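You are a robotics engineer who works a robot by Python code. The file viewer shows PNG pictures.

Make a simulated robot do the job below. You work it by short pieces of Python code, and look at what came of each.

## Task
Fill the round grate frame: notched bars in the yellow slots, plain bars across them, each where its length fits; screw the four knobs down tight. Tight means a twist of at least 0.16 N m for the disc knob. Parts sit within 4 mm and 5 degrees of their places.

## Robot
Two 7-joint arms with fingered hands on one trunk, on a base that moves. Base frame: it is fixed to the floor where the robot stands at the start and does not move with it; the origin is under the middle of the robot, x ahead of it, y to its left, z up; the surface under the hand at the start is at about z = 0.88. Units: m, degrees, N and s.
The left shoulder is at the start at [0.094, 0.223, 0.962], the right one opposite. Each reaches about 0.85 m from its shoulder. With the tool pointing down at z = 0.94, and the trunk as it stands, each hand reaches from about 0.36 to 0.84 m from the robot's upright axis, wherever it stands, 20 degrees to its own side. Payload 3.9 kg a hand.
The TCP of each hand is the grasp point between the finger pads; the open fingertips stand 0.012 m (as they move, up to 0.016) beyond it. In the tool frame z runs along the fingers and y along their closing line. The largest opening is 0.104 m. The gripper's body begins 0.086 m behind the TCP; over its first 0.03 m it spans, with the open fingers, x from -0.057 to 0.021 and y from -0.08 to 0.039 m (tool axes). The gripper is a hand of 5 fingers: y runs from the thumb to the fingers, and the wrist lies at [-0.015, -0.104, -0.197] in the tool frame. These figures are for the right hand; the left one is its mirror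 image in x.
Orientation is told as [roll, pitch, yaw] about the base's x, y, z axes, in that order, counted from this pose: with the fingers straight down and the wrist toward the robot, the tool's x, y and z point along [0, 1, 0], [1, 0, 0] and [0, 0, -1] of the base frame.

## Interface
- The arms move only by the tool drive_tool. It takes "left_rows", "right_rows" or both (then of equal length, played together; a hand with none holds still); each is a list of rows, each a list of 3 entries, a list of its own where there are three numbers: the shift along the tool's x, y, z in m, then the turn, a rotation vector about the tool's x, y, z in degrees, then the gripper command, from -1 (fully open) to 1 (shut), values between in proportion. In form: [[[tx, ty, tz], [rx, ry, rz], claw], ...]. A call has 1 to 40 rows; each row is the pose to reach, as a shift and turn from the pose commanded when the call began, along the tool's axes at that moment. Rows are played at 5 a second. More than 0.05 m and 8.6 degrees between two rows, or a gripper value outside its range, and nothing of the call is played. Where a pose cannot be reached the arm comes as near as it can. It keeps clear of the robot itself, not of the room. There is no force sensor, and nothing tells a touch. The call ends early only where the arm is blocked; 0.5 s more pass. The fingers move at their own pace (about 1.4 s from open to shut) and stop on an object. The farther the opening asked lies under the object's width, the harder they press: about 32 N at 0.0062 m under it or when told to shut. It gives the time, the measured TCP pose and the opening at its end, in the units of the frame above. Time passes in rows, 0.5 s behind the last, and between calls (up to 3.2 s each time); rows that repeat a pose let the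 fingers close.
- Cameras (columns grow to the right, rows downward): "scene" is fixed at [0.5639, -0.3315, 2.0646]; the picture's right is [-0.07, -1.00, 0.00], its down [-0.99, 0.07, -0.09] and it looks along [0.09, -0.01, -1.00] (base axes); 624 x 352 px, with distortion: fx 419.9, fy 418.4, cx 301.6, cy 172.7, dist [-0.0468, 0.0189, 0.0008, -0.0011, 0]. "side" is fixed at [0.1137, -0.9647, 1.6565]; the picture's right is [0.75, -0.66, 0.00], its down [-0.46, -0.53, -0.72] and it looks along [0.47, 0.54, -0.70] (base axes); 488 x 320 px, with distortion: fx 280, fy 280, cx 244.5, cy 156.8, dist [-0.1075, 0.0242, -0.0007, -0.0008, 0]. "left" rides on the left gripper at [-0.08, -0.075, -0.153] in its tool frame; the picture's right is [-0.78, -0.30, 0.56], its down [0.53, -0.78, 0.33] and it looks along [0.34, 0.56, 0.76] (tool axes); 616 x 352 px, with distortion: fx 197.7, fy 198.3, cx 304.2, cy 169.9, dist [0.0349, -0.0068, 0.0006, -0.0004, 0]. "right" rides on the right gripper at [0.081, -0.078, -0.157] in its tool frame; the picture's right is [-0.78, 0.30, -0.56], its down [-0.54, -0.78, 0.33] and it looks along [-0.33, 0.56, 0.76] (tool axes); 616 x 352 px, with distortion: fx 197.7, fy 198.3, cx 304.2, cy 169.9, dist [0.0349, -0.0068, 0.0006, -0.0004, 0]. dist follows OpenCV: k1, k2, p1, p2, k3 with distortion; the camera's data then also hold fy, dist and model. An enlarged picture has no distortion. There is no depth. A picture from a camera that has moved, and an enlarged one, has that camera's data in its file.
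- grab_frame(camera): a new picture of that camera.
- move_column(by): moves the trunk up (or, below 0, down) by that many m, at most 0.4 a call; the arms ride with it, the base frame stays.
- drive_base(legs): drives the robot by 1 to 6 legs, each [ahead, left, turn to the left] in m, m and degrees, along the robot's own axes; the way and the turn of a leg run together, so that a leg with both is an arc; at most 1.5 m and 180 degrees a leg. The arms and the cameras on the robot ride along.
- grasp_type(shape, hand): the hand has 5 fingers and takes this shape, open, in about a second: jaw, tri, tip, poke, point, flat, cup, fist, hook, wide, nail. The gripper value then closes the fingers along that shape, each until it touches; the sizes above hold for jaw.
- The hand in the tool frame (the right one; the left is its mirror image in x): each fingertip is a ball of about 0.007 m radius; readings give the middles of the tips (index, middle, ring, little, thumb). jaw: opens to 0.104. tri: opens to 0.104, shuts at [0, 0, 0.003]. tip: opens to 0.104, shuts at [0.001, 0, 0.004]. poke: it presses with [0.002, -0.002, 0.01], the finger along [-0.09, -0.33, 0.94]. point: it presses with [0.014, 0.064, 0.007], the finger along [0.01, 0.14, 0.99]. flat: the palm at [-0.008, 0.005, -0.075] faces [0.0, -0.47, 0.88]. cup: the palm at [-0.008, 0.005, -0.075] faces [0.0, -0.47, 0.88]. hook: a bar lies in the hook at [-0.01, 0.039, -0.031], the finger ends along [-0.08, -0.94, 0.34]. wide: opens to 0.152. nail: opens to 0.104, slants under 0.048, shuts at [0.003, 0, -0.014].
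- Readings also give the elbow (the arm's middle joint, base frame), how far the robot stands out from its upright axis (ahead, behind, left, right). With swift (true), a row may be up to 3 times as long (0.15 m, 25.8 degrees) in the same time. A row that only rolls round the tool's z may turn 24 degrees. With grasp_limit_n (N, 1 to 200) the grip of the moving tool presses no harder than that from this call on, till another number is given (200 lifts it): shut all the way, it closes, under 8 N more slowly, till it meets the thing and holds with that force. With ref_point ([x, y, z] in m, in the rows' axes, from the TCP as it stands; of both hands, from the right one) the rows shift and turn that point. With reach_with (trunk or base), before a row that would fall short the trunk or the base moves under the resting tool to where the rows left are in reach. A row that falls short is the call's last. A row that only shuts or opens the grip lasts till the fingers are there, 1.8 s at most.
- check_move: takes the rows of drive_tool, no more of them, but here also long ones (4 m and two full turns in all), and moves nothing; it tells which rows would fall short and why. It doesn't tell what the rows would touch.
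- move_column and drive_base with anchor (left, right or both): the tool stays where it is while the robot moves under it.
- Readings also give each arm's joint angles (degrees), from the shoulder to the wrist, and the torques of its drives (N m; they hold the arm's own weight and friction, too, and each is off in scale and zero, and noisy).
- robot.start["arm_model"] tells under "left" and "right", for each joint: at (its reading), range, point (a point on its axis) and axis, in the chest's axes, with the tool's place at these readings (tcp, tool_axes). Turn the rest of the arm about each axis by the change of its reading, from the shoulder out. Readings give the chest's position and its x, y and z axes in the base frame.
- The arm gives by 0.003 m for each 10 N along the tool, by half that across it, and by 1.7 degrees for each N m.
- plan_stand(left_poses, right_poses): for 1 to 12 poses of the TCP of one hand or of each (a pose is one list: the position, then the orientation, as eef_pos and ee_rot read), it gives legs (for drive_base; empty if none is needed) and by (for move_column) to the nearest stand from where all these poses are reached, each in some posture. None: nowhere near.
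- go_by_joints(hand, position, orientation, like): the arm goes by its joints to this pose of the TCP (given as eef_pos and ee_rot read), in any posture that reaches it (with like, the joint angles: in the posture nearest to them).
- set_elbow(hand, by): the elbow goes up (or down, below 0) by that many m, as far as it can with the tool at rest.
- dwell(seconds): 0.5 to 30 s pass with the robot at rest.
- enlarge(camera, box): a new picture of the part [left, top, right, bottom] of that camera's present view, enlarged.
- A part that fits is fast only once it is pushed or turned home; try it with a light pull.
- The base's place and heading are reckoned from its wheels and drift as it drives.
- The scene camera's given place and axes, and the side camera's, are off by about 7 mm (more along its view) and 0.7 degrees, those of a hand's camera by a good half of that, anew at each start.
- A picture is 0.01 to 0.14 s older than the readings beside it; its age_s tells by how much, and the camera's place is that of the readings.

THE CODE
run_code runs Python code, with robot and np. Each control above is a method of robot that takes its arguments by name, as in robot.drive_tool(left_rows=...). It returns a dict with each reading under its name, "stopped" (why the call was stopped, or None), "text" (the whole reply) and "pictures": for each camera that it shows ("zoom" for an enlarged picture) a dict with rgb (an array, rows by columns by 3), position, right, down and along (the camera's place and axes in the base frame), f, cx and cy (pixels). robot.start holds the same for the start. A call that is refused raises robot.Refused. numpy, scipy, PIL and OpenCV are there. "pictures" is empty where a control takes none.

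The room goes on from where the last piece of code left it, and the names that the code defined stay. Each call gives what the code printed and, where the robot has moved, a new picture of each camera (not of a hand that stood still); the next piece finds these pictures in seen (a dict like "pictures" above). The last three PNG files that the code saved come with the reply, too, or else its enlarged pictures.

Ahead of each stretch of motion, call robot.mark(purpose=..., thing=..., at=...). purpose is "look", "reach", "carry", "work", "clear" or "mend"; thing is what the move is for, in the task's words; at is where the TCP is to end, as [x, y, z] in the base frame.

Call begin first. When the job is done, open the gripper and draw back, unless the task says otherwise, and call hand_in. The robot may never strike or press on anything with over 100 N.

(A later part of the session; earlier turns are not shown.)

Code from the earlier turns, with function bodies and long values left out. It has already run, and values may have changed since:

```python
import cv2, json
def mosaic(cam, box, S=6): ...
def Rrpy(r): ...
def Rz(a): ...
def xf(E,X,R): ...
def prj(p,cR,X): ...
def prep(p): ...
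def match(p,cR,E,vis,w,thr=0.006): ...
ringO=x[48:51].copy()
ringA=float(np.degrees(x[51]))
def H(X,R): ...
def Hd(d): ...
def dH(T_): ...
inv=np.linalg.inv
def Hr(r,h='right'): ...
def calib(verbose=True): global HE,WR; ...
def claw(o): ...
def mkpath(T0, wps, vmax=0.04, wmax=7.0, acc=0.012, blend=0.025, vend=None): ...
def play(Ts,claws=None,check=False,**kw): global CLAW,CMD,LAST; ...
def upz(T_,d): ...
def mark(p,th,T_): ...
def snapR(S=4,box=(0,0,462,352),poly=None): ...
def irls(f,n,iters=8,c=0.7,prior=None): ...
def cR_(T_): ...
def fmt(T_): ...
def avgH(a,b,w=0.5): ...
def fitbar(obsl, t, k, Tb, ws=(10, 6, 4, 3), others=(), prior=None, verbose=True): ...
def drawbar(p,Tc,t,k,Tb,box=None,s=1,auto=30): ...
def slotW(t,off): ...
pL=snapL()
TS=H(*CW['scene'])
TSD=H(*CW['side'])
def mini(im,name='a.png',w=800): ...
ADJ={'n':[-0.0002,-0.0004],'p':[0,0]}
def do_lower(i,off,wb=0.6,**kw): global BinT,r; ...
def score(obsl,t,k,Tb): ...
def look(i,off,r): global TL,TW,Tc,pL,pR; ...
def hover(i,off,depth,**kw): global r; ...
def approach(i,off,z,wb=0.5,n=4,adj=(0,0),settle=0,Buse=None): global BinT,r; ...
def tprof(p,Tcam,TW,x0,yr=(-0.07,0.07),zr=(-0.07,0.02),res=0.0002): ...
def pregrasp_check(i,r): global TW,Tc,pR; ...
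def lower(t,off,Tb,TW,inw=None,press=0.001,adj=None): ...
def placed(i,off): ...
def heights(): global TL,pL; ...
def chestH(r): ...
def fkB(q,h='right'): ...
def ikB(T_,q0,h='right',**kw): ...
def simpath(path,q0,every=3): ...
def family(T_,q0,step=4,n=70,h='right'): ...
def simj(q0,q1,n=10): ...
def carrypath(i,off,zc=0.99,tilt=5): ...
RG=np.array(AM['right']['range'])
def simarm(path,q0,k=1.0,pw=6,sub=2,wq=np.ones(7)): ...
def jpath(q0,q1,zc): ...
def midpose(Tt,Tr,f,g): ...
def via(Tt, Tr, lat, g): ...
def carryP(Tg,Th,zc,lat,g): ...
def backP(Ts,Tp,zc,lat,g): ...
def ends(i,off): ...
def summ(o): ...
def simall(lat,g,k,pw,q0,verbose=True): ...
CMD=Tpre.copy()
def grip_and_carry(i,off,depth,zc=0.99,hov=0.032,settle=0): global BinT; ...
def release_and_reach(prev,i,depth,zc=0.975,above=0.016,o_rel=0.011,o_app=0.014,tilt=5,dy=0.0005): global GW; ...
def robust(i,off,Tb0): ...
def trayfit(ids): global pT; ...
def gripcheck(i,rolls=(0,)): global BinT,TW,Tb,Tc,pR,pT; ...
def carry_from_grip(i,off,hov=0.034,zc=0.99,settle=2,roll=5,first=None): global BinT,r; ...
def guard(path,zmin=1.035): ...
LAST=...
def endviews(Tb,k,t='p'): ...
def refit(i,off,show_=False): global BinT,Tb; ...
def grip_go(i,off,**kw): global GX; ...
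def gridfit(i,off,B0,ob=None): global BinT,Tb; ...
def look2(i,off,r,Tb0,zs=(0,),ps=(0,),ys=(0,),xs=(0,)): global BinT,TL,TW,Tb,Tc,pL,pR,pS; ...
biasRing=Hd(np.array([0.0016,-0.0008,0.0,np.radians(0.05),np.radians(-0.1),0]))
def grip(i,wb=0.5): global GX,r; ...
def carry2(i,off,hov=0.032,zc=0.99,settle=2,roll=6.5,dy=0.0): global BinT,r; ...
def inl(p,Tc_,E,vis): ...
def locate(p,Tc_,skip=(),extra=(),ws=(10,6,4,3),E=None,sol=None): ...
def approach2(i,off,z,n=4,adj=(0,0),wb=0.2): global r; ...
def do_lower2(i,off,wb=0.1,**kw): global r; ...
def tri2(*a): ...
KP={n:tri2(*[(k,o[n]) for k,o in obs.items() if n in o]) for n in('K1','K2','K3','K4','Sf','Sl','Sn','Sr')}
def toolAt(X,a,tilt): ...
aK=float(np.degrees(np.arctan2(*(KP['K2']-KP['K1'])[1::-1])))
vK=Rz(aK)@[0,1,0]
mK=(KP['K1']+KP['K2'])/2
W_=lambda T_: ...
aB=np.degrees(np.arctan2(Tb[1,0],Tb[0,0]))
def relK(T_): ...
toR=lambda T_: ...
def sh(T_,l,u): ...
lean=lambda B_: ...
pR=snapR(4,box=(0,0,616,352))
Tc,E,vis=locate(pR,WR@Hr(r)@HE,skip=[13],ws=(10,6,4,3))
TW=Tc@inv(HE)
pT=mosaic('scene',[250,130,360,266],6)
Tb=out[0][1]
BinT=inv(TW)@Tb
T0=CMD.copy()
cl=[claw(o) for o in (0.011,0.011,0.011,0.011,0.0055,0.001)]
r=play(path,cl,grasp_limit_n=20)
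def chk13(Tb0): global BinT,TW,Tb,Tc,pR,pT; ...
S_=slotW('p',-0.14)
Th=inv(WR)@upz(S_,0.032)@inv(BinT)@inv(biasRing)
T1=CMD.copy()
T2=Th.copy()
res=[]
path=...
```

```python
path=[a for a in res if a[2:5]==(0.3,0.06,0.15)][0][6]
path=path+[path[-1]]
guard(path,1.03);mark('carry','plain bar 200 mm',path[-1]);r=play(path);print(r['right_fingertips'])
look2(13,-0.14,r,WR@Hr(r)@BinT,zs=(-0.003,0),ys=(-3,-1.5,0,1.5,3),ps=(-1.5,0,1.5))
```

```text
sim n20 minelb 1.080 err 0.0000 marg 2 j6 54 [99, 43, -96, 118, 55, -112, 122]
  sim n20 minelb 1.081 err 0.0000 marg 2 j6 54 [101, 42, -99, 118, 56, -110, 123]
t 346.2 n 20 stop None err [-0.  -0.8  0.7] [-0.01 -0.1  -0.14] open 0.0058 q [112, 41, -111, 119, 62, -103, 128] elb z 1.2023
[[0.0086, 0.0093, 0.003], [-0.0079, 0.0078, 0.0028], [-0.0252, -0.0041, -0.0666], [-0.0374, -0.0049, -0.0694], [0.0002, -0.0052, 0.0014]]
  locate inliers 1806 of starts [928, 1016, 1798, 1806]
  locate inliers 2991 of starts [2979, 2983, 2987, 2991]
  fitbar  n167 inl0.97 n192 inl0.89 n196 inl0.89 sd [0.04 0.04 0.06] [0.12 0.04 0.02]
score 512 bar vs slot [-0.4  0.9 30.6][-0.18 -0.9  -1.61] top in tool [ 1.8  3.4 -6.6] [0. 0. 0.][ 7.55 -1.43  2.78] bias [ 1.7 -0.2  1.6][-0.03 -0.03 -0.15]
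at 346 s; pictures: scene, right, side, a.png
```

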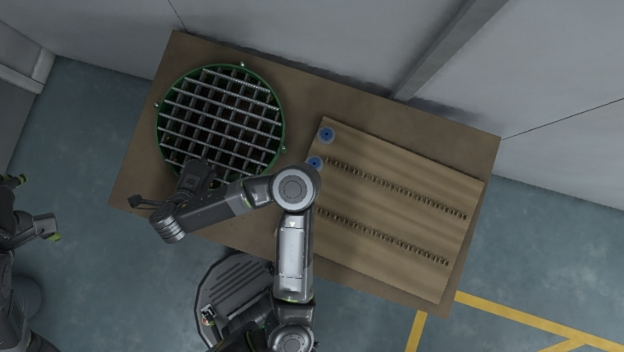

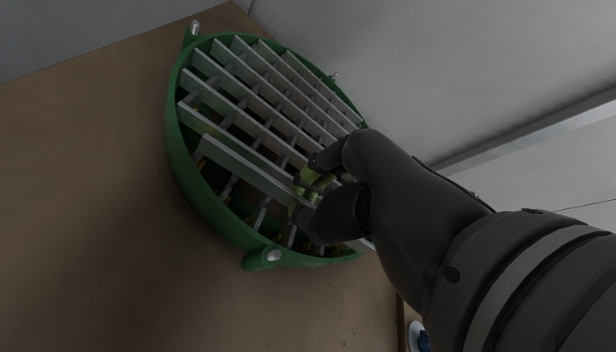

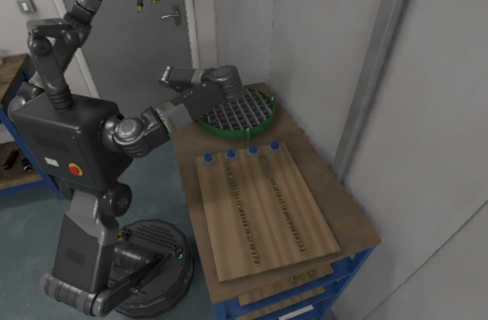

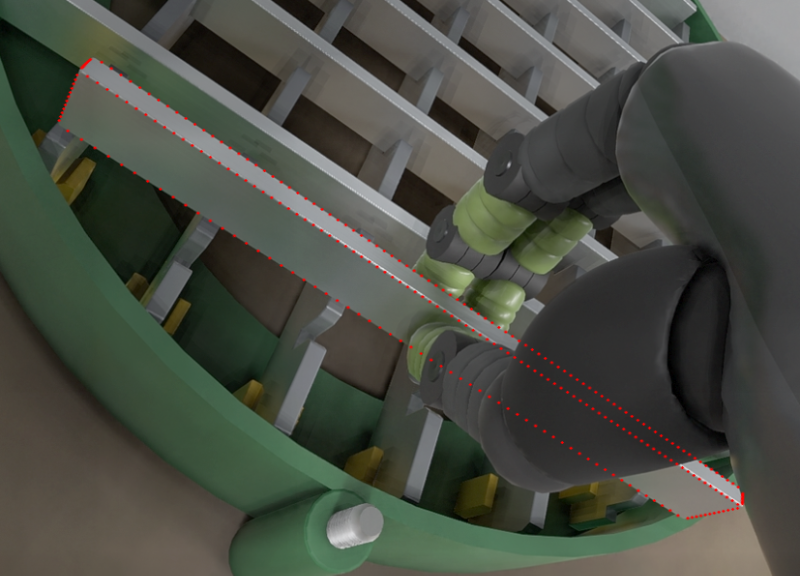

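```python
approach2(13,-0.14,0.0245,n=3,adj=(0.0015,0))
p=mosaic('side',[185,85,265,145],6);mini(p['rgb'],'b.png');mini(pL['rgb'],'c.png')
```

```text
t 347.1 n 3 stop None err [ 0.4 -1.4 -0.2] [ 0.11 -0.06  0.18] open 0.0058 q [111, 42, -111, 120, 60, -102, 128] elb z 1.2007
  locate inliers 1749 of starts [431, 1245, 1742, 1749]
  locate inliers 3020 of starts [3011, 3015, 3019, 3020]
  fitbar  n166 inl0.98 n193 inl0.87 n194 inl0.98 sd [0.04 0.04 0.06] [0.12 0.04 0.02]
score 521 bar vs slot [ 0.1  0.6 24.8][-0.15 -0.08 -0.39] top in tool [ 1.9  3.5 -6.5] [0. 0. 0.][ 7.59 -1.52  2.84] bias [ 1.6 -1.1  0.8][ 0.09 -0.07  0.2 ]
at 347 s; pictures: scene, right, side, a.png, b.png, c.png
```

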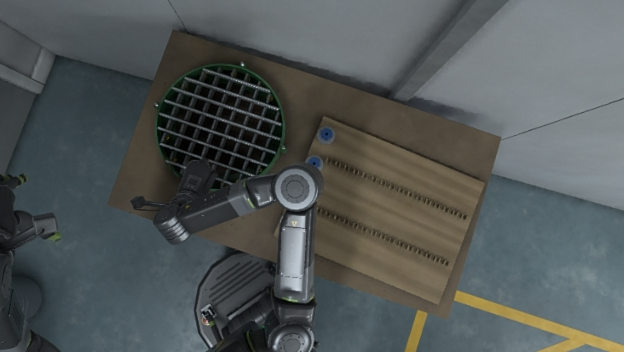

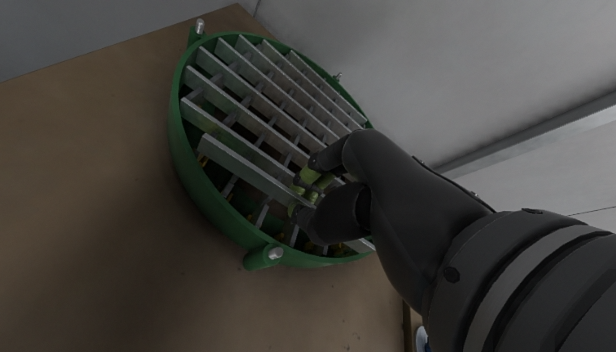

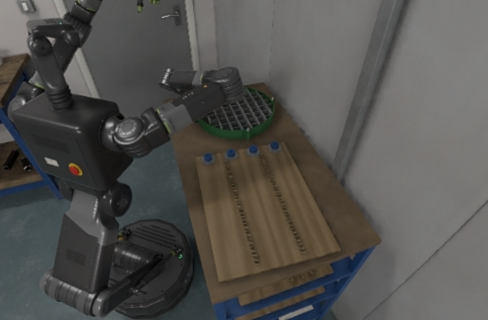

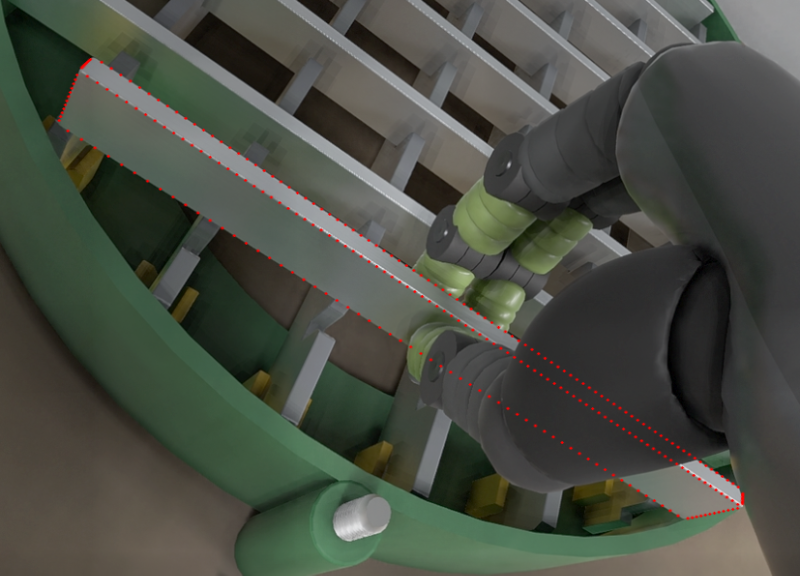

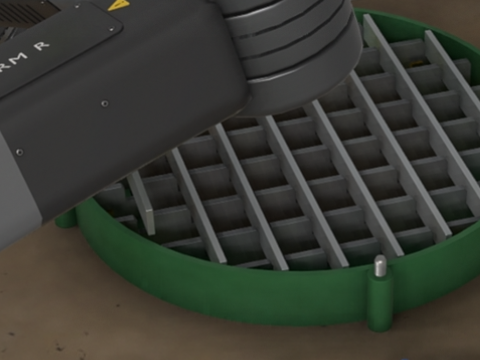

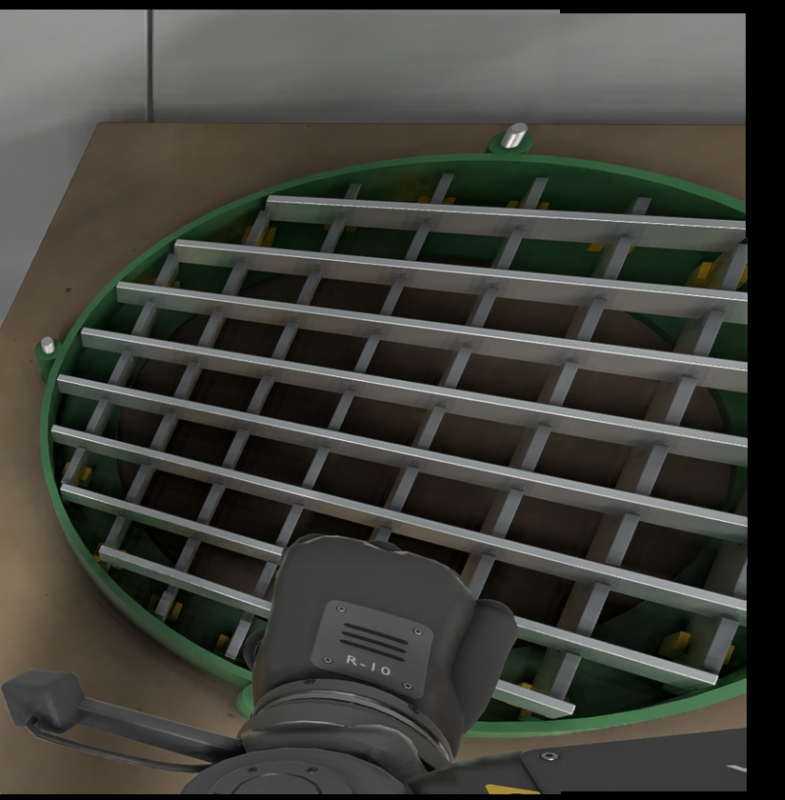

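```python
print(ADJ)
do_lower2(13,-0.14,adj=(ADJ['p'][0],ADJ['p'][1]+0.0004))
```

```text
{'n': [0.0002, -0.0001], 'p': [0.0002, 0]}
t 349.0 n 7 stop None err [-0.6  0.6 -0. ] [0.06 0.07 0.13] open 0.0059 q [108, 41, -113, 120, 57, -101, 130] elb z 1.1872
  locate inliers 1615 of starts [604, 851, 1607, 1615]
  locate inliers 3045 of starts [3032, 3036, 3040, 3045]
  fitbar  n145 inl0.99 n198 inl0.86 n183 inl0.97 sd [0.04 0.05 0.06] [0.14 0.05 0.02]
score 510 bar vs slot [-0.4  1.2 -0.2][ 0.04  0.09 -0.09] top in tool [ 1.9  3.6 -6.7] [0. 0. 0.][ 7.76 -1.48  3.03] bias [ 1.4 -0.1  0.2][-0.13 -0.03  0.08]
at 349 s; pictures: scene, right, side, a.png
```

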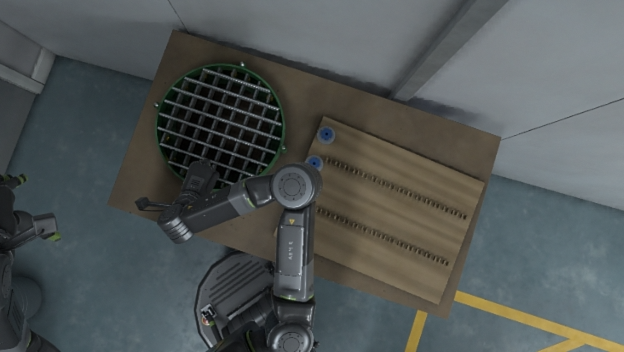

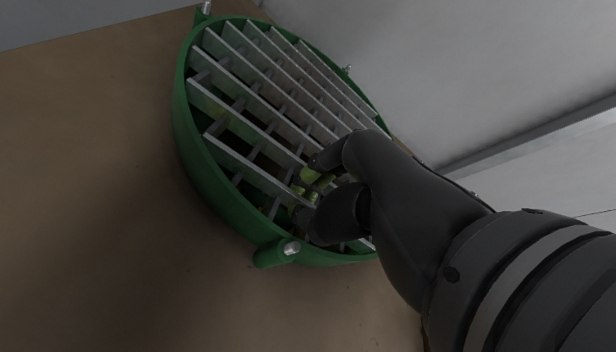

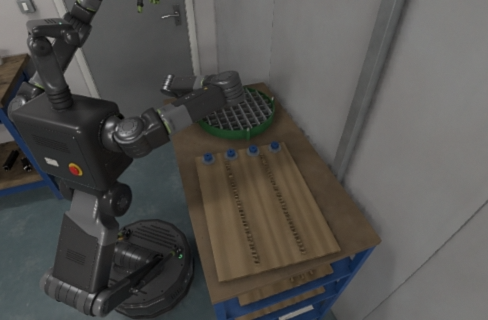

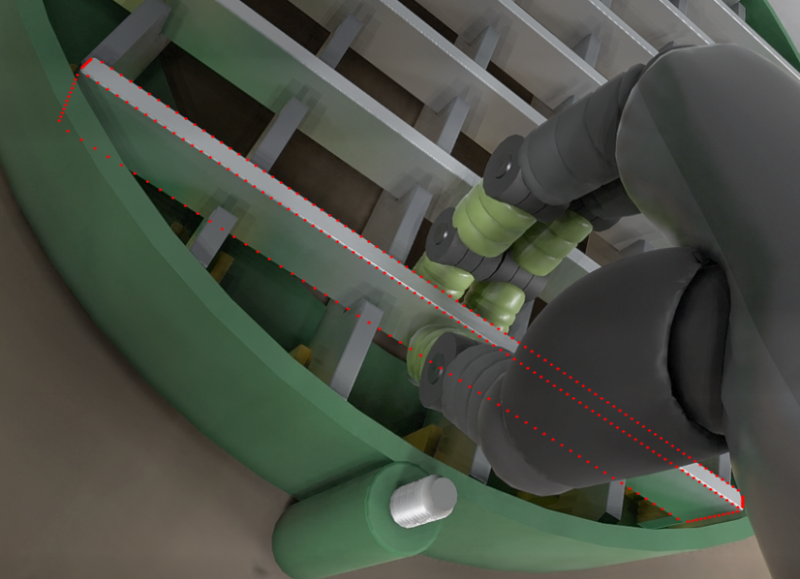

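```python
print(LAST['text'])
pk=mosaic('scene',[270,115,350,240],6);mini(pk['rgb'],'a.png')
pk2=mosaic('side',[195,125,290,175],6);mini(pk2['rgb'],'b.png')
pk3=mosaic('right',[245,220,320,275],6);mini(pk3['rgb'],'c.png')
```

```text
clock: 349.0
left_eef_pos: [0.5915, 0.1186, 1.3554]
left_ee_rot: [0.1, 0.1, 30.4]
left_opening: 0.1038
left_shape: jaw
left_fingertips: [[-0.0063, 0.0581, 0.0027], [0.0111, 0.0579, 0.004], [0.0278, 0.0606, 0.0004], [0.0435, 0.057, -0.0195], [-0.0007, -0.0594, 0.0014]]
left_joint angles: [128.9, -10.0, -45.0, 39.7, 50.8, -115.0, 39.8]
left_joint torques: [15.83, 3.45, 2.43, 0.65, -0.46, 0.65, -0.06]
left_elbow: [0.3115, 0.1678, 1.3241]
right_eef_pos: [0.6704, -0.0771, 0.9177]
right_ee_rot: [1.5, -7.7, -20.8]
right_opening: 0.0059
right_shape: tri
right_fingertips: [[0.0086, 0.0093, 0.003], [-0.0079, 0.0078, 0.0028], [-0.0252, -0.0041, -0.0666], [-0.0374, -0.0049, -0.0694], [0.0002, -0.0052, 0.0014]]
right_joint angles: [108.2, 41.2, -112.7, 119.8, 56.8, -101.0, 129.6]
right_joint torques: [11.5, -0.86, 6.13, 0.69, -0.42, -0.41, 0.07]
right_elbow: [0.6042, -0.3336, 1.1872]
right joints allow a turn about the tool's z of: [50.0, -280.0]
trunk travel left (down, up): [-0.25, 0.141]
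robot x, y, heading: [0.1385, -0.1083, 30.4]
stands out: [0.579, 0.393, 0.285, 0.5]
chest position: [0.1374, -0.1139, 1.1345]
chest axes: [[0.8601, 0.5045, -0.0754], [-0.5059, 0.8626, 0.0015], [0.0658, 0.0369, 0.9971]]
at 349 s; pictures: a.png, b.png, c.png
```

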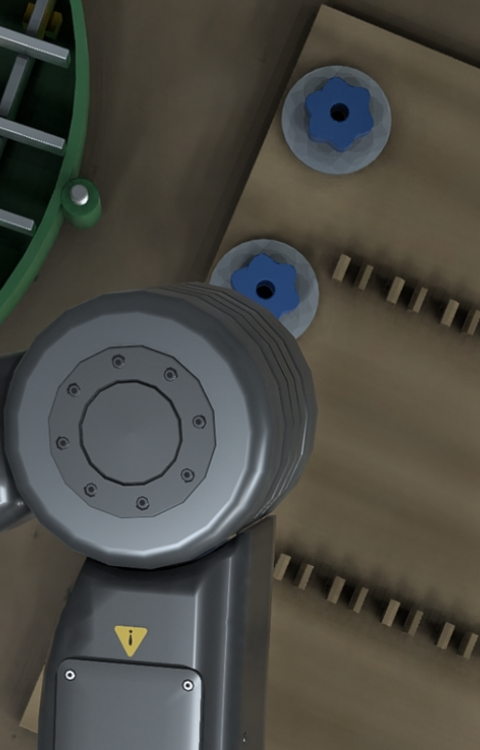

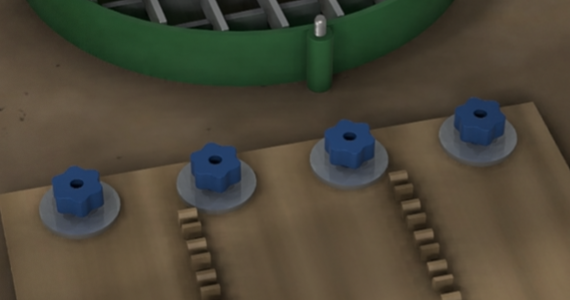

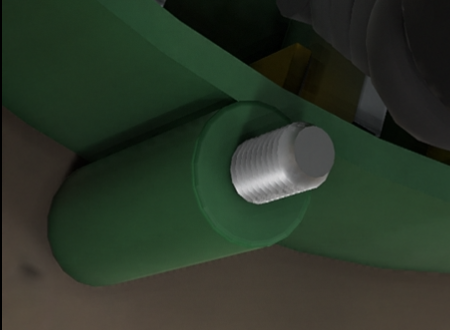

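```python
ST={'f':ringO+Rz(ringA)@[0.187,0,0],'l':ringO+Rz(ringA)@[0,0.187,0],'n':ringO+Rz(ringA)@[-0.187,0,0],'r':ringO+Rz(ringA)@[0,-0.187,0]}
print(ST, KP)
CH=chestH(LAST);CH0=CH.copy();base0=H([0.1385,-0.1083,0],Rz(30.4))
vert=lambda X,yaw:H(np.array(X,float),Rrpy([0,0,yaw]))
def sweep(X,q0,y0,step,ymax=300,zmin=1.03):
    q=np.array(q0,float);y=y0;out=[]
    while abs(y-y0)<ymax:
        o=simarm([vert(X,y+step)],q,1,6,sub=2)[-1]
        if o[1]>0.0007 or o[2][2]<zmin or np.degrees(np.linalg.norm(dH(inv(fkB(o[0])[0])@vert(X,y+step))[3:]))>0.5: break
        q=o[0];y+=step;out.append((y,q,o[2][2]))
    return y,q,out
def reachq(X,yaw,q0,T0=None):
    T0=fkB(q0)[0];o=simarm(mkpath(T0,[vert(X,yaw)]),q0,1,6);return o[-1]
qn=np.array(LAST['right_joint angles'])
for k,X in ST.items():
    Xr=(inv(WR)@np.r_[X[:2],0.945,1])[:3]
    y0={'n':-20,'r':0,'f':0,'l':15}[k]
    o=reachq(Xr,y0,qn)
    a=sweep(Xr,o[0],y0,-8);b=sweep(Xr,o[0],y0,8)
    print(k,'err',round(o[1],4),np.round(o[0]),'range',a[0],b[0],np.round(a[1]),np.round(b[1]),'minelb',min([x[2] for x in a[2]+b[2]]+[9]))
```

```text
{'f': array([ 0.981 , -0.202 ,  0.8746]), 'l': array([0.8847, 0.0443, 0.8746]), 'n': array([ 0.6384, -0.052 ,  0.8746]), 'r': array([ 0.7348, -0.2983,  0.8746])} {'K1': array([ 0.5267, -0.2979,  0.91  ]), 'K2': array([ 0.6064, -0.3392,  0.9103]), 'K3': array([ 0.6862, -0.3806,  0.9103]), 'K4': array([ 0.7662, -0.422 ,  0.9104]), 'Sf': array([ 0.979 , -0.2026,  0.9328]), 'Sl': array([0.884 , 0.0434, 0.9326]), 'Sn': array([ 0.6381, -0.0529,  0.9339]), 'Sr': array([ 0.7343, -0.2985,  0.9337])}
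f err 0.0 [ 103.   47. -107.   49.   79.  -55.   39.] range -48 48 [  99.   26. -111.   21.   73.  -77.   77.] [ 95.  37. -85.  12. 112. -65. -48.] minelb 1.138582053563284
l err 0.0 [ 102.   27. -105.   57.   73.  -60.   53.] range -33 79 [ 100.    7. -107.   28.   70.  -84.   87.] [ 94.  19. -80.  18. 110. -69. -54.] minelb 1.1323767658507857
n err 0.0 [ 111.   39. -106.  120.   69. -102.  128.] range -60 212 [ 108.   30. -105.  104.   88. -115.  160.] [  99.   32.  -96.   76.  121. -115. -132.] minelb 1.1497084760816532
r err 0.0 [ 121.   93. -113.  122.   58.  -76.   63.] range -80 176 [ 113.   67. -112.  104.   74. -115.  142.] [ 110.   62. -113.   66.  124. -114. -139.] minelb 1.112698523214611
at 349 s; pictures: none, as the robot has not moved
```

```python
KG=dict(rd=0.026,hd=0.003,ht=0.0234,r0=0.0156,a1=0.0016,a2=0.0,rh=0.0045)
def knobE(g=None,n=72):
    g=KG if g is None else g
    th=np.arange(n)*2*np.pi/n;c,s=np.cos(th),np.sin(th)
    rr=g['r0']+g['a1']*np.cos(6*th)+g['a2']*np.cos(12*th);dr=-6*g['a1']*np.sin(6*th)-12*g['a2']*np.sin(12*th)
    t=np.c_[dr*c-rr*s,dr*s+rr*c,0*c];t/=np.linalg.norm(t,axis=1)[:,None]
    circ=lambda R,z,k=1:np.c_[R*c,R*s,z+0*c,-s,c,0*c][::k]
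    parts=[np.c_[rr*c,rr*s,g['ht']+0*c,t],circ(g['rh'],g['ht'],3),circ(g['rd'],g['hd']),circ(g['rd'],0)]
    return np.vstack(parts),np.concatenate([[i]*len(p) for i,p in enumerate(parts)])
def knobvis(Tk,c,g=None):
    g=KG if g is None else g
    E,lab=knobE(g);cl=(inv(Tk)@np.r_[c,1])[:3];d=cl-E[:,:3];vis=np.ones(len(E),bool)
    for z in np.linspace(g['hd']+0.002,g['ht'],8):
        t=(z-E[:,2])/d[:,2];P_=E[:,:2]+t[:,None]*d[:,:2];vis&=~((lab>=2)&(t>0)&(np.linalg.norm(P_,axis=1)<g['r0']+g['a1']+0.0005))
    fac=(E[:,:2]*d[:,:2]).sum(1)/g['rd']/np.linalg.norm(d,axis=1)
    vis&=~((lab==3)&(fac<0.25))
    return vis
def fitknob(ob,Tk,ws=(8,5,3,3),prior=(0.002,0.002,0.001,0.002,0.002,0.2),verbose=False):
    E,lab=knobE()
    for w in ws:
        Ew=xf(E,Tk[:3,3],Tk[:3,:3]);cs=[match(p,cR_(Tc_),Ew,knobvis(Tk,Tc_[:3,3]),max(2.5,w*sw)) for p,Tc_,sw in ob]
        def f(y):
            T_=Tk@Hd(y);return np.concatenate([((prj(p,cR_(Tc_),E[i,:3]@T_[:3,:3].T+T_[:3,3])-uv)*n).sum(1) for (p,Tc_,sw),(i,uv,n) in zip(ob,cs)])
        y,r_,sd=irls(f,6,c=max(0.7,w/5),prior=list(prior));Tk=Tk@Hd(y)
    return Tk,int((np.abs(r_)<0.8).sum())
def findknob(ob,Tk,phs=range(0,60,10),ds=((0,0,0),),**kw):
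    out=[fitknob(ob,Tk@H(np.array(d,float),Rz(ph)),**kw) for ph in phs for d in ds];return max(out,key=lambda z:z[1])
def drawknob(p,Tc_,Tk,m=40,up=1):
    E,lab=knobE();v=knobvis(Tk,Tc_[:3,3]);uv=prj(p,cR_(Tc_),xf(E,Tk[:3,3],Tk[:3,:3])[:,:3])
    x0,y0=np.maximum(uv.min(0)-m,0).astype(int);x1,y1=(uv.max(0)+m).astype(int)
    im=cv2.resize(np.ascontiguousarray(p['rgb'][y0:y1,x0:x1]),None,fx=up,fy=up,interpolation=cv2.INTER_CUBIC)
    for q_ in uv[v]: cv2.circle(im,(int(round((q_[0]-x0+0.5)*up-0.5)),int(round((q_[1]-y0+0.5)*up-0.5))),1,(255,40,40),-1)
    return im
def hcat(ims):
    h=max(i.shape[0] for i in ims);return np.hstack([np.pad(i,((0,h-i.shape[0]),(0,4),(0,0))) for i in ims])
yawof=lambda T_:np.degrees(np.arctan2(T_[1,0],T_[0,0]))
prep(pk);prep(pk2);KT={}
for k in('K1','K2','K3','K4'):
    ob=[(pk2,TSD,0.7)]+([(pk,TS,1)] if k in('K3','K4') else [])
    KT[k],s_=findknob(ob,H(np.r_[KP[k][:2],0.8867],np.eye(3)),prior=(0.002,0.002,0.0003,0.002,0.002,0.2));print(k,KT[k][:3,3],yawof(KT[k])%60,s_)
mini(hcat([drawknob(pk,TS,KT['K4'],15,3)]+[drawknob(pk2,TSD,KT[k],12,3) for k in KT]),'a.png',1800)
```

```text
K1 [ 0.5268 -0.2972  0.8867] 1.6073573687937828 134
K2 [ 0.6068 -0.3386  0.8865] 3.0101775010417646 139
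K3 [ 0.6864 -0.3803  0.887 ] 2.205900475884372 246
K4 [ 0.7663 -0.4217  0.8869] 2.936181531215348 291
at 349 s; pictures: a.png
```

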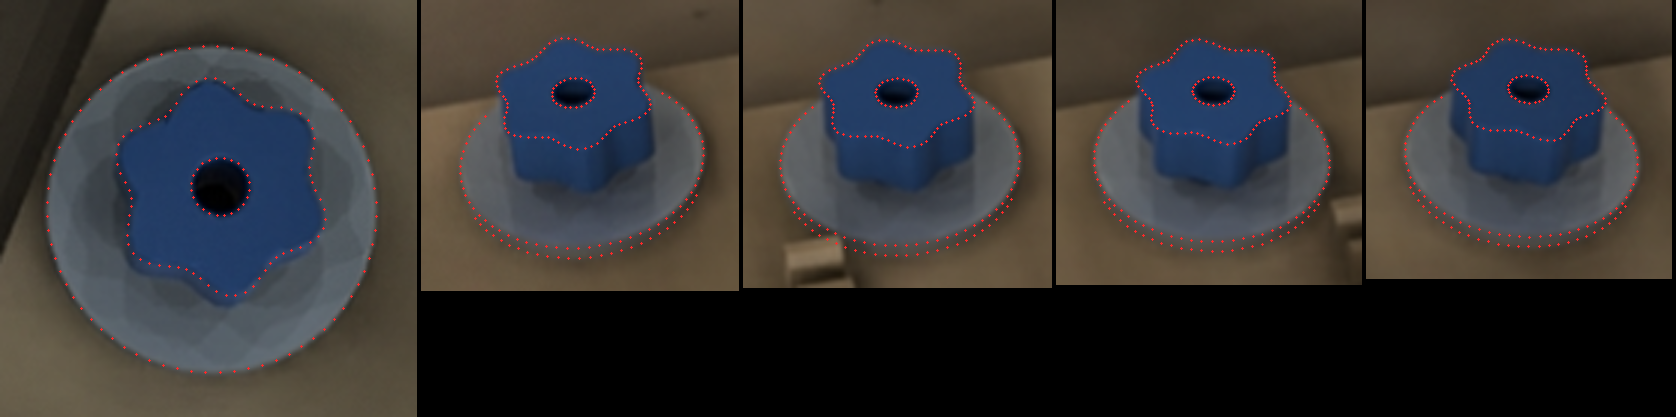

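```python
toRb=lambda T_,b=np.eye(4):inv(WR)@T_@inv(b)
ZG=0.0165+0.0035   # TCP height over the knob's base
def toKnob(k,yaw,T0,zc=0.975,hov=0.026,mid=None):
    Tg=toRb(vert(KT[k][:3,3]+[0,0,ZG+hov],yaw));T1=T0.copy();T1[2,3]=zc;T2=Tg.copy();T2[2,3]=zc-0.01
    return mkpath(T0,[T1]+([] if mid is None else [mid(T1,T2)])+[T2,Tg],blend=[(0.025,0.05)]+([] if mid is None else [(0.1,0.1)])+[(0.06,0.025)],vmax=0.042,acc=0.012,wmax=8.0)
T0=CMD@H([0,0.002,0],np.eye(3))
for yaw in(92.5,152.5):
    for out_ in(0,0.05,0.1):
        def mid(T1,T2):
            Tm=avgH(T1,T2,0.5);Tm[:3,3]+=out_*(Rz(aK)@[1,0,0]);return Tm
        path=toKnob('K1',yaw,T0,mid=mid);o=simarm(path,LAST['right_joint angles'],1,6)
        s2=''
        for y2 in (155,185):
            Ts_=toRb(vert(np.r_[ST['n'][:2],0.97],y2));p2=mkpath(path[-1],[upz(path[-1],0.05),Ts_],wmax=8);o2=simarm(p2,o[-1][0],1,6);s2+='\n      '+summ(o2)
        print(yaw,out_,summ(o),s2)
```

```text
92.5 0 n19 minelb 1.057 err 0.0118 marg 0 j6 65 [123, 120, -107, 134, 112, -79, -45] 
      n12 minelb 1.058 err 0.0000 marg 10 j6 74 [109, 46, -106, 85, 138, -85, -90]
      n16 minelb 1.058 err 0.0000 marg 10 j6 79 [107, 37, -105, 77, 135, -102, -114]
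92.5 0.05 n19 minelb 1.057 err 0.0000 marg 5 j6 64 [123, 120, -107, 134, 112, -79, -45] 
      n12 minelb 1.058 err 0.0000 marg 10 j6 74 [109, 46, -106, 85, 138, -85, -90]
      n16 minelb 1.058 err 0.0000 marg 10 j6 79 [107, 37, -105, 77, 135, -102, -114]
92.5 0.1 n19 minelb 1.057 err 0.0000 marg 10 j6 62 [123, 120, -107, 134, 112, -79, -45] 
      n12 minelb 1.058 err 0.0000 marg 10 j6 74 [109, 46, -106, 85, 138, -85, -90]
      n16 minelb 1.058 err 0.0000 marg 10 j6 79 [107, 37, -105, 77, 135, -102, -114]
152.5 0 n27 minelb 1.105 err 0.0000 marg 3 j6 57 [119, 97, -112, 122, 126, -96, -93] 
      n11 minelb 1.117 err 0.0000 marg 15 j6 85 [109, 46, -106, 85, 138, -85, -90]
      n11 minelb 1.117 err 0.0000 marg 13 j6 94 [108, 37, -106, 77, 136, -102, -114]
152.5 0.05 n27 minelb 1.108 err 0.0000 marg 8 j6 56 [119, 97, -112, 122, 126, -96, -93] 
      n11 minelb 1.117 err 0.0000 marg 15 j6 85 [109, 46, -106, 85, 138, -85, -90]
      n11 minelb 1.117 err 0.0000 marg 13 j6 94 [108, 37, -106, 77, 136, -102, -114]
152.5 0.1 n27 minelb 1.113 err 0.0000 marg 11 j6 55 [119, 97, -112, 122, 126, -96, -93] 
      n11 minelb 1.117 err 0.0000 marg 15 j6 85 [109, 46, -106, 85, 138, -85, -90]
      n11 minelb 1.117 err 0.0000 marg 13 j6 94 [108, 37, -105, 77, 136, -102, -114]
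at 349 s; pictures: none, as the robot has not moved
```

```python
placed(13,-0.14)
def mid(T1,T2):
    Tm=avgH(T1,T2,0.5);Tm[:3,3]+=0.05*(Rz(aK)@[1,0,0]);return Tm
pre=[CMD@H([0,0.001,0],np.eye(3)),T0,upz(T0,0.004),upz(T0,0.013),upz(T0,0.03)]
mark('clear','plain bar 200 mm',pre[-1])
path=toKnob('K1',152.5,pre[-1],mid=mid)
allp=pre+path;guard(allp,1.05)
cl=[claw(0.0105)]*6+[claw(0.0105+0.0355*min(1,(i+1)/8)) for i in range(len(path)-1)]
r=play(pre,cl[:5]);mark('reach','knob',path[-1]);r=play(path,cl[5:])
print(r['right_fingertips'])
pR=snapR(4,box=(0,0,616,352));Tc=WR@Hr(r)@HE
Tk,s_=findknob([(pR,Tc,1.5)],KT['K1'],phs=(-5,0,5),prior=(0.002,0.002,0.002,0.002,0.002,0.2));print(s_,fmt(inv(KT['K1'])@Tk))
mini(drawknob(pR,Tc,Tk,150,2),'a.png',1100)
```

```text
sim n31 minelb 1.105 err 0.0000 marg 8 j6 56 [124, 97, -117, 122, 125, -97, -92]
  sim n31 minelb 1.112 err 0.0000 marg 8 j6 55 [112, 97, -106, 122, 126, -96, -93]
t 350.9 n 5 stop None err [ 1.7  1.  -1.9] [-0.03 -0.11  0.03] open 0.0118 q [112, 42, -111, 120, 60, -102, 126] elb z 1.2046
t 356.6 n 26 stop None err [ 0.2 -0.9 -1.9] [-0.05 -0.08  0.14] open 0.0456 q [118, 97, -111, 123, 126, -97, -92] elb z 1.1158
[[0.008, 0.0297, 0.0043], [-0.009, 0.0301, 0.0036], [-0.0247, -0.0066, -0.0558], [-0.0357, -0.0089, -0.0626], [-0.0002, -0.0304, 0.0035]]
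58 [-1.4 -0.5  1.7][-0.28 -0.03  0.14]
at 357 s; pictures: scene, right, side, a.png
```

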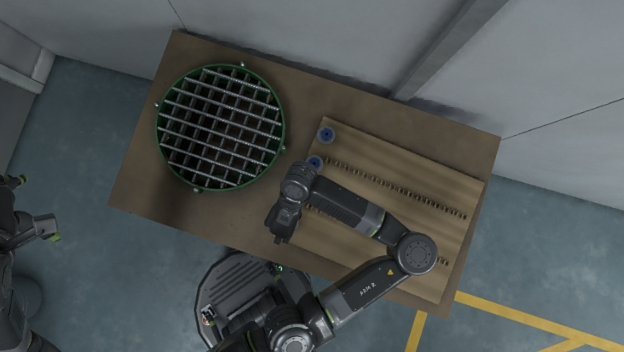

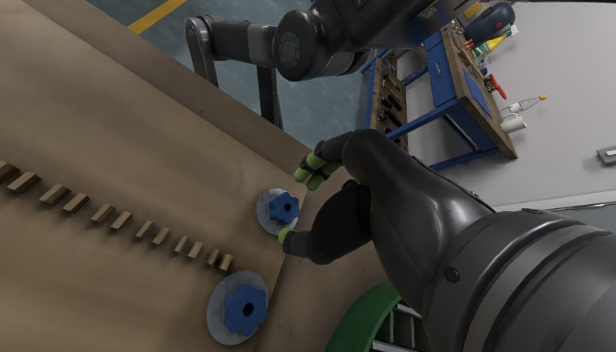

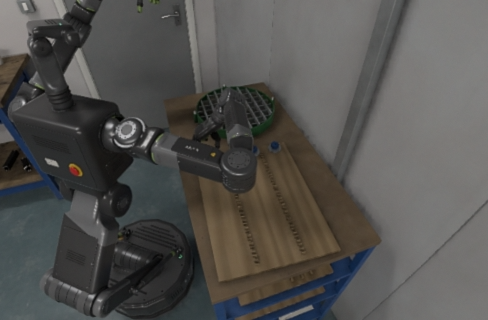

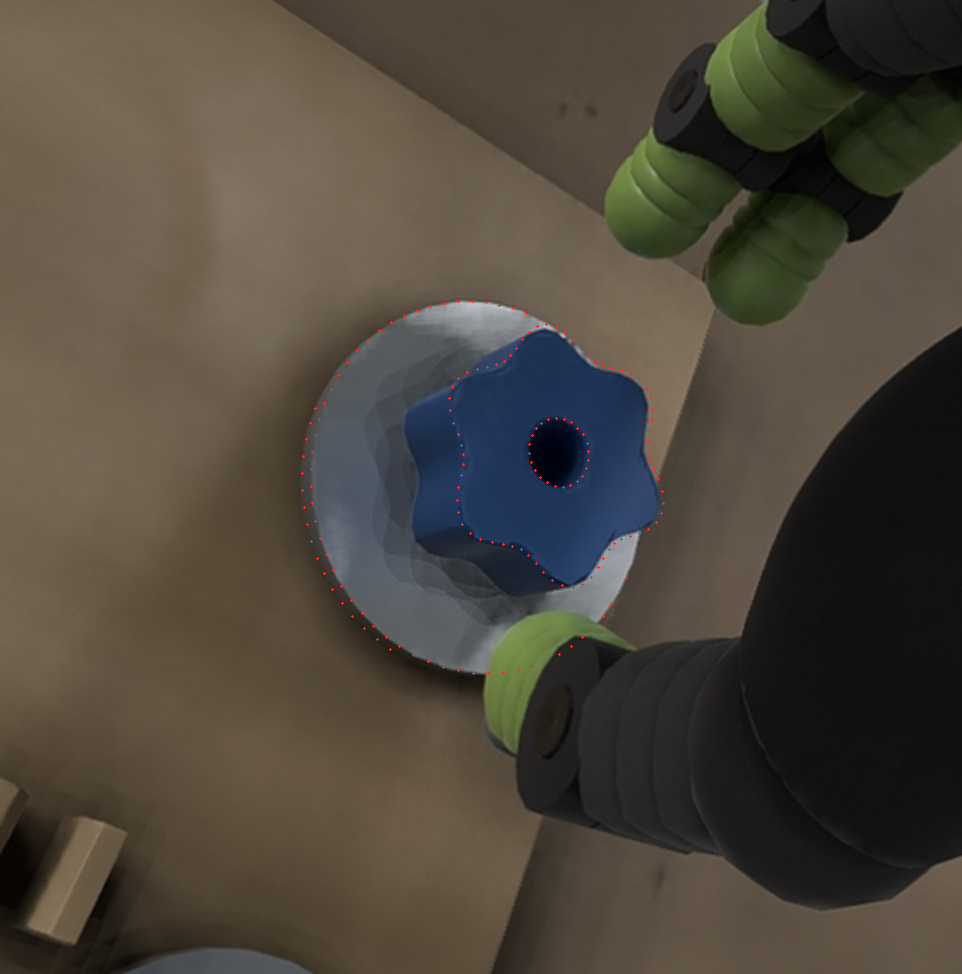

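```python
def snapK(box=(190,150,340,352),S=6):
    p=mosaic('right',list(box),S);prep(p);return p
def handmask(p,r):
    # green pads and the dark hand are no knob edges
    a=p['rgb'].astype(int);gr=(a[...,1]>a[...,2]+18)&(a[...,1]>a[...,0]+4)&(a[...,0]>0.55*a[...,1])
    m=cv2.dilate(gr.astype(np.uint8),np.ones((11,11),np.uint8));p['ok'][m>0]=0
pK=snapK();handmask(pK,r)
Tc=WR@Hr(r)@HE;Tc0=Tc.copy()
names=['rd','hd','ht','r0','a1','a2','rh']
Ks=[KT['K1'],KT['K2']];ph=np.zeros(2)
for w in(16,10,6,4,3,3):
    E,lab=knobE();cs=[match(pK,cR_(Tc),xf(E,T_[:3,3],T_[:3,:3]),knobvis(T_,Tc[:3,3]),w) for T_ in Ks]
    def f(y):
        g=dict(KG);g.update({n:KG[n]+y[6+j] for j,n in enumerate(names)});E2,_=knobE(g);T_=Tc@Hd(y[:6]);o=[]
        for j,(Tk,(i,uv,n)) in enumerate(zip(Ks,cs)):
            T2=Tk@Hd(np.r_[0,0,0,0,0,y[13+j]]);o.append(((prj(pK,cR_(T_),E2[i,:3]@T2[:3,:3].T+T2[:3,3])-uv)*n).sum(1))
        return np.concatenate(o)
    s=1e-5 if w>8 else 1
    y,r_,sd=irls(f,15,c=max(0.7,w/5),prior=[0.003]*3+[0.001]*3+[0.0003*s,0.0005*s,0.0003*s,0.0005*s,0.0005*s,0.0003*s,0.0005*s]+[0.05,0.05])
    Tc=Tc@Hd(y[:6]);KG.update({n:KG[n]+y[6+j] for j,n in enumerate(names)});Ks=[T_@Hd(np.r_[0,0,0,0,0,y[13+j]]) for j,T_ in enumerate(Ks)]
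print({k:round(v*1e3,2) for k,v in KG.items()},len(r_),(np.abs(r_)<1).mean(),[yawof(T_) for T_ in Ks])
TW=Tc@inv(HE);print('bias',fmt(inv(WR@CMD)@TW),'knob in tool',(inv(TW)@Ks[0])[:3,3]*1e3)
mini(hcat([drawknob(pK,Tc,T_,30,2) for T_ in Ks]),'a.png',1600)
pS=mosaic('scene',[145,52,297,202]);prep(pS);mini(pS['rgb'],'b.png')
```

```text
{'rd': np.float64(26.01), 'hd': np.float64(3.7), 'ht': np.float64(23.47), 'r0': np.float64(15.35), 'a1': np.float64(1.6), 'a2': np.float64(0.03), 'rh': np.float64(4.32)} 311 0.8681672025723473 [np.float64(2.6826696115726154), np.float64(2.6736314104433716)]
bias [-0.4 -2.  -1.4][ 0.16 -0.32  0.04] knob in tool [ 0.6557  2.0898 47.4052]
at 357 s; pictures: a.png, b.png
```

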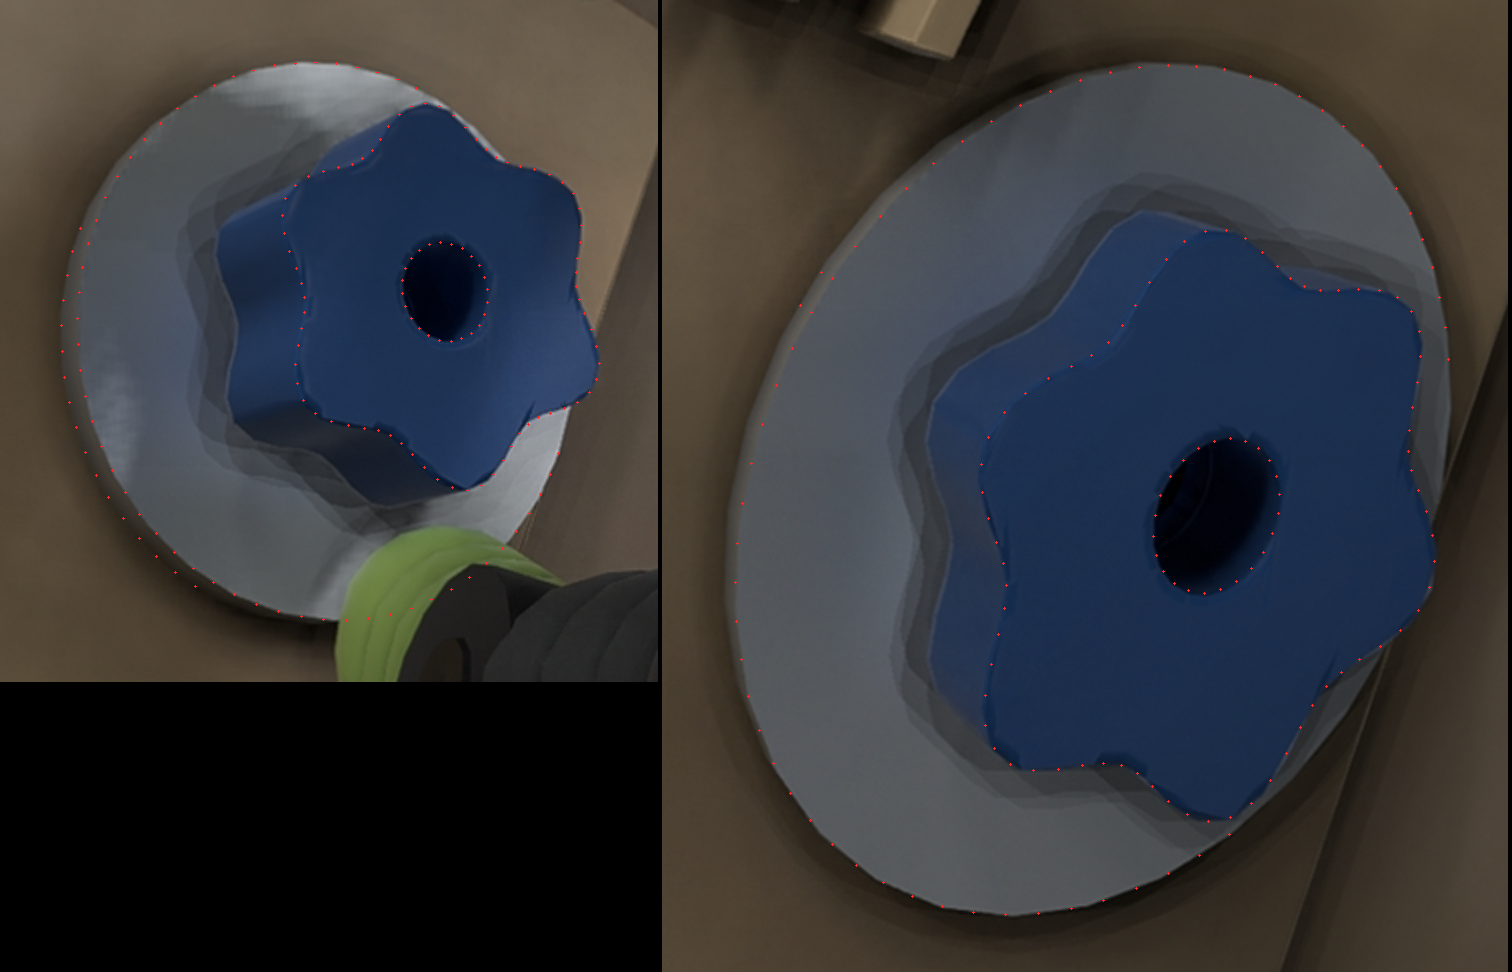

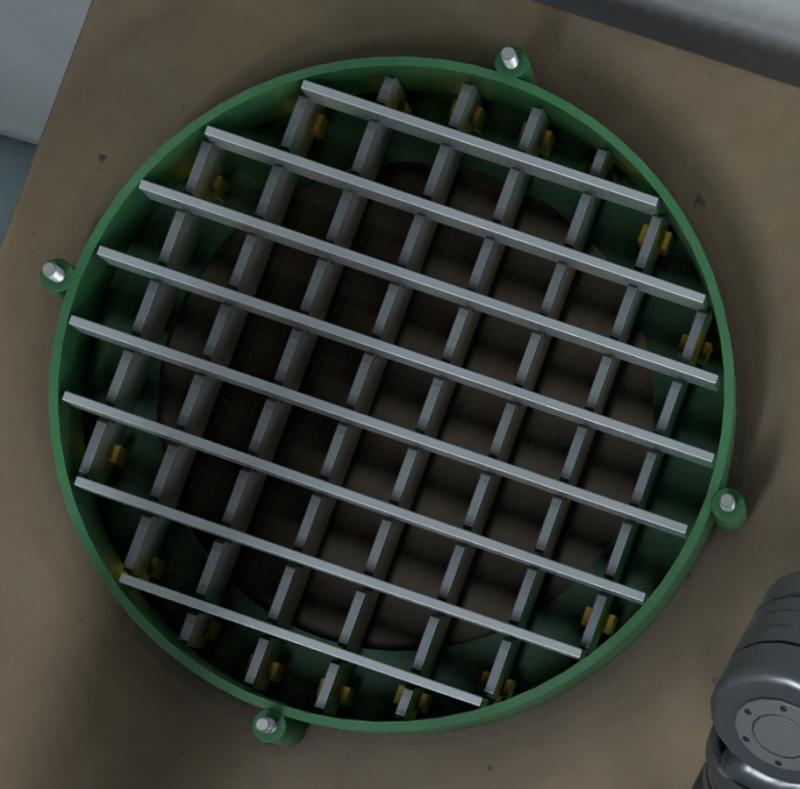

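```python
heights()
KT['K1'],KT['K2']=Ks
def knobInTool(K0,box=(235,165,338,255),prior=(0.002,0.002,0.002,0.03,0.03,0.1),phs=(-10,0,10),ds=((0,0,0),(0.0015,0,0),(-0.0015,0,0),(0,0.0015,0),(0,-0.0015,0))):
    global pK
    pK=snapK(box);handmask(pK,None)
    K_,s_=findknob([(pK,HE,1.5)],K0,phs=phs,ds=ds,prior=prior)
    ax=-K_[:3,2];print('knob in tool: base',np.round(K_[:3,3]*1e3,1),'grip-level',np.round((K_@[0,0,0.0165,1])[:3]*1e3,1),'tilt x,y',np.round(np.degrees(ax[:2]),1),'phase',round(yawof(K_)%60,1),'inl',s_)
    return K_
KinT=inv(TW)@KT['K1']
d=KinT[:3,3]-[0,0.0005,ZG];Tg=CMD@H(d,np.eye(3))
path=mkpath(CMD,[Tg],acc=0.007);mark('reach','knob',Tg)
r=play(path+[Tg],[claw(0.046)]*(len(path)-1)+[claw(0.040),1.0],grasp_limit_n=15);print(r['right_fingertips'])
KinT=knobInTool(H(-d,np.eye(3))@KinT);mini(drawknob(pK,HE,KinT,80,2),'a.png',1000)
```

```text
locate inliers 3456 of starts [3443, 3446, 3452, 3456]
 3d 12 0.14 [-1.3  0.1  0.1][ 0.03 -0.11  0.29]
 3d 8 0.1 [-0.8 -0.5  0. ][-0.04 -0.02 -0.  ]
 3d 10 0.06 [-1.9  0.8 -0.1][-0.01 -0.08  0.04]
 3d 6 0.02 [-0.1  0.4 -0.3][-0.02  0.03  0.15]
 3d 3 -0.02 [-1.   0.4 -0.4][-0.07 -0.    0.06]
 3d 15 -0.06 [-0.   0.4 -0.6][-0.07 -0.   -0.27]
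 3d 1 -0.1 [ 0.3  1.  -0.3][0.46 0.02 0.04]
 3d 13 -0.14 [-0.1  0.5 -0.5][ 0.1  -0.   -0.07]
t 359.6 n 5 stop None err [ 1.6  1.  -0.5] [-0.05 -0.08  0.14] open 0.0238 q [115, 97, -113, 123, 123, -92, -95] elb z 1.1159
[[0.0089, 0.0155, 0.0039], [-0.0084, 0.017, 0.0047], [-0.0229, -0.0061, -0.0628], [-0.0366, -0.0075, -0.0679], [-0.0003, -0.0239, 0.0026]]
knob in tool: base [-0.7 -1.6 18.9] grip-level [-0.9 -1.5  2.4] tilt x,y [ 0.7 -0.5] phase 59.7 inl 102
at 360 s; pictures: scene, right, side, a.png
```

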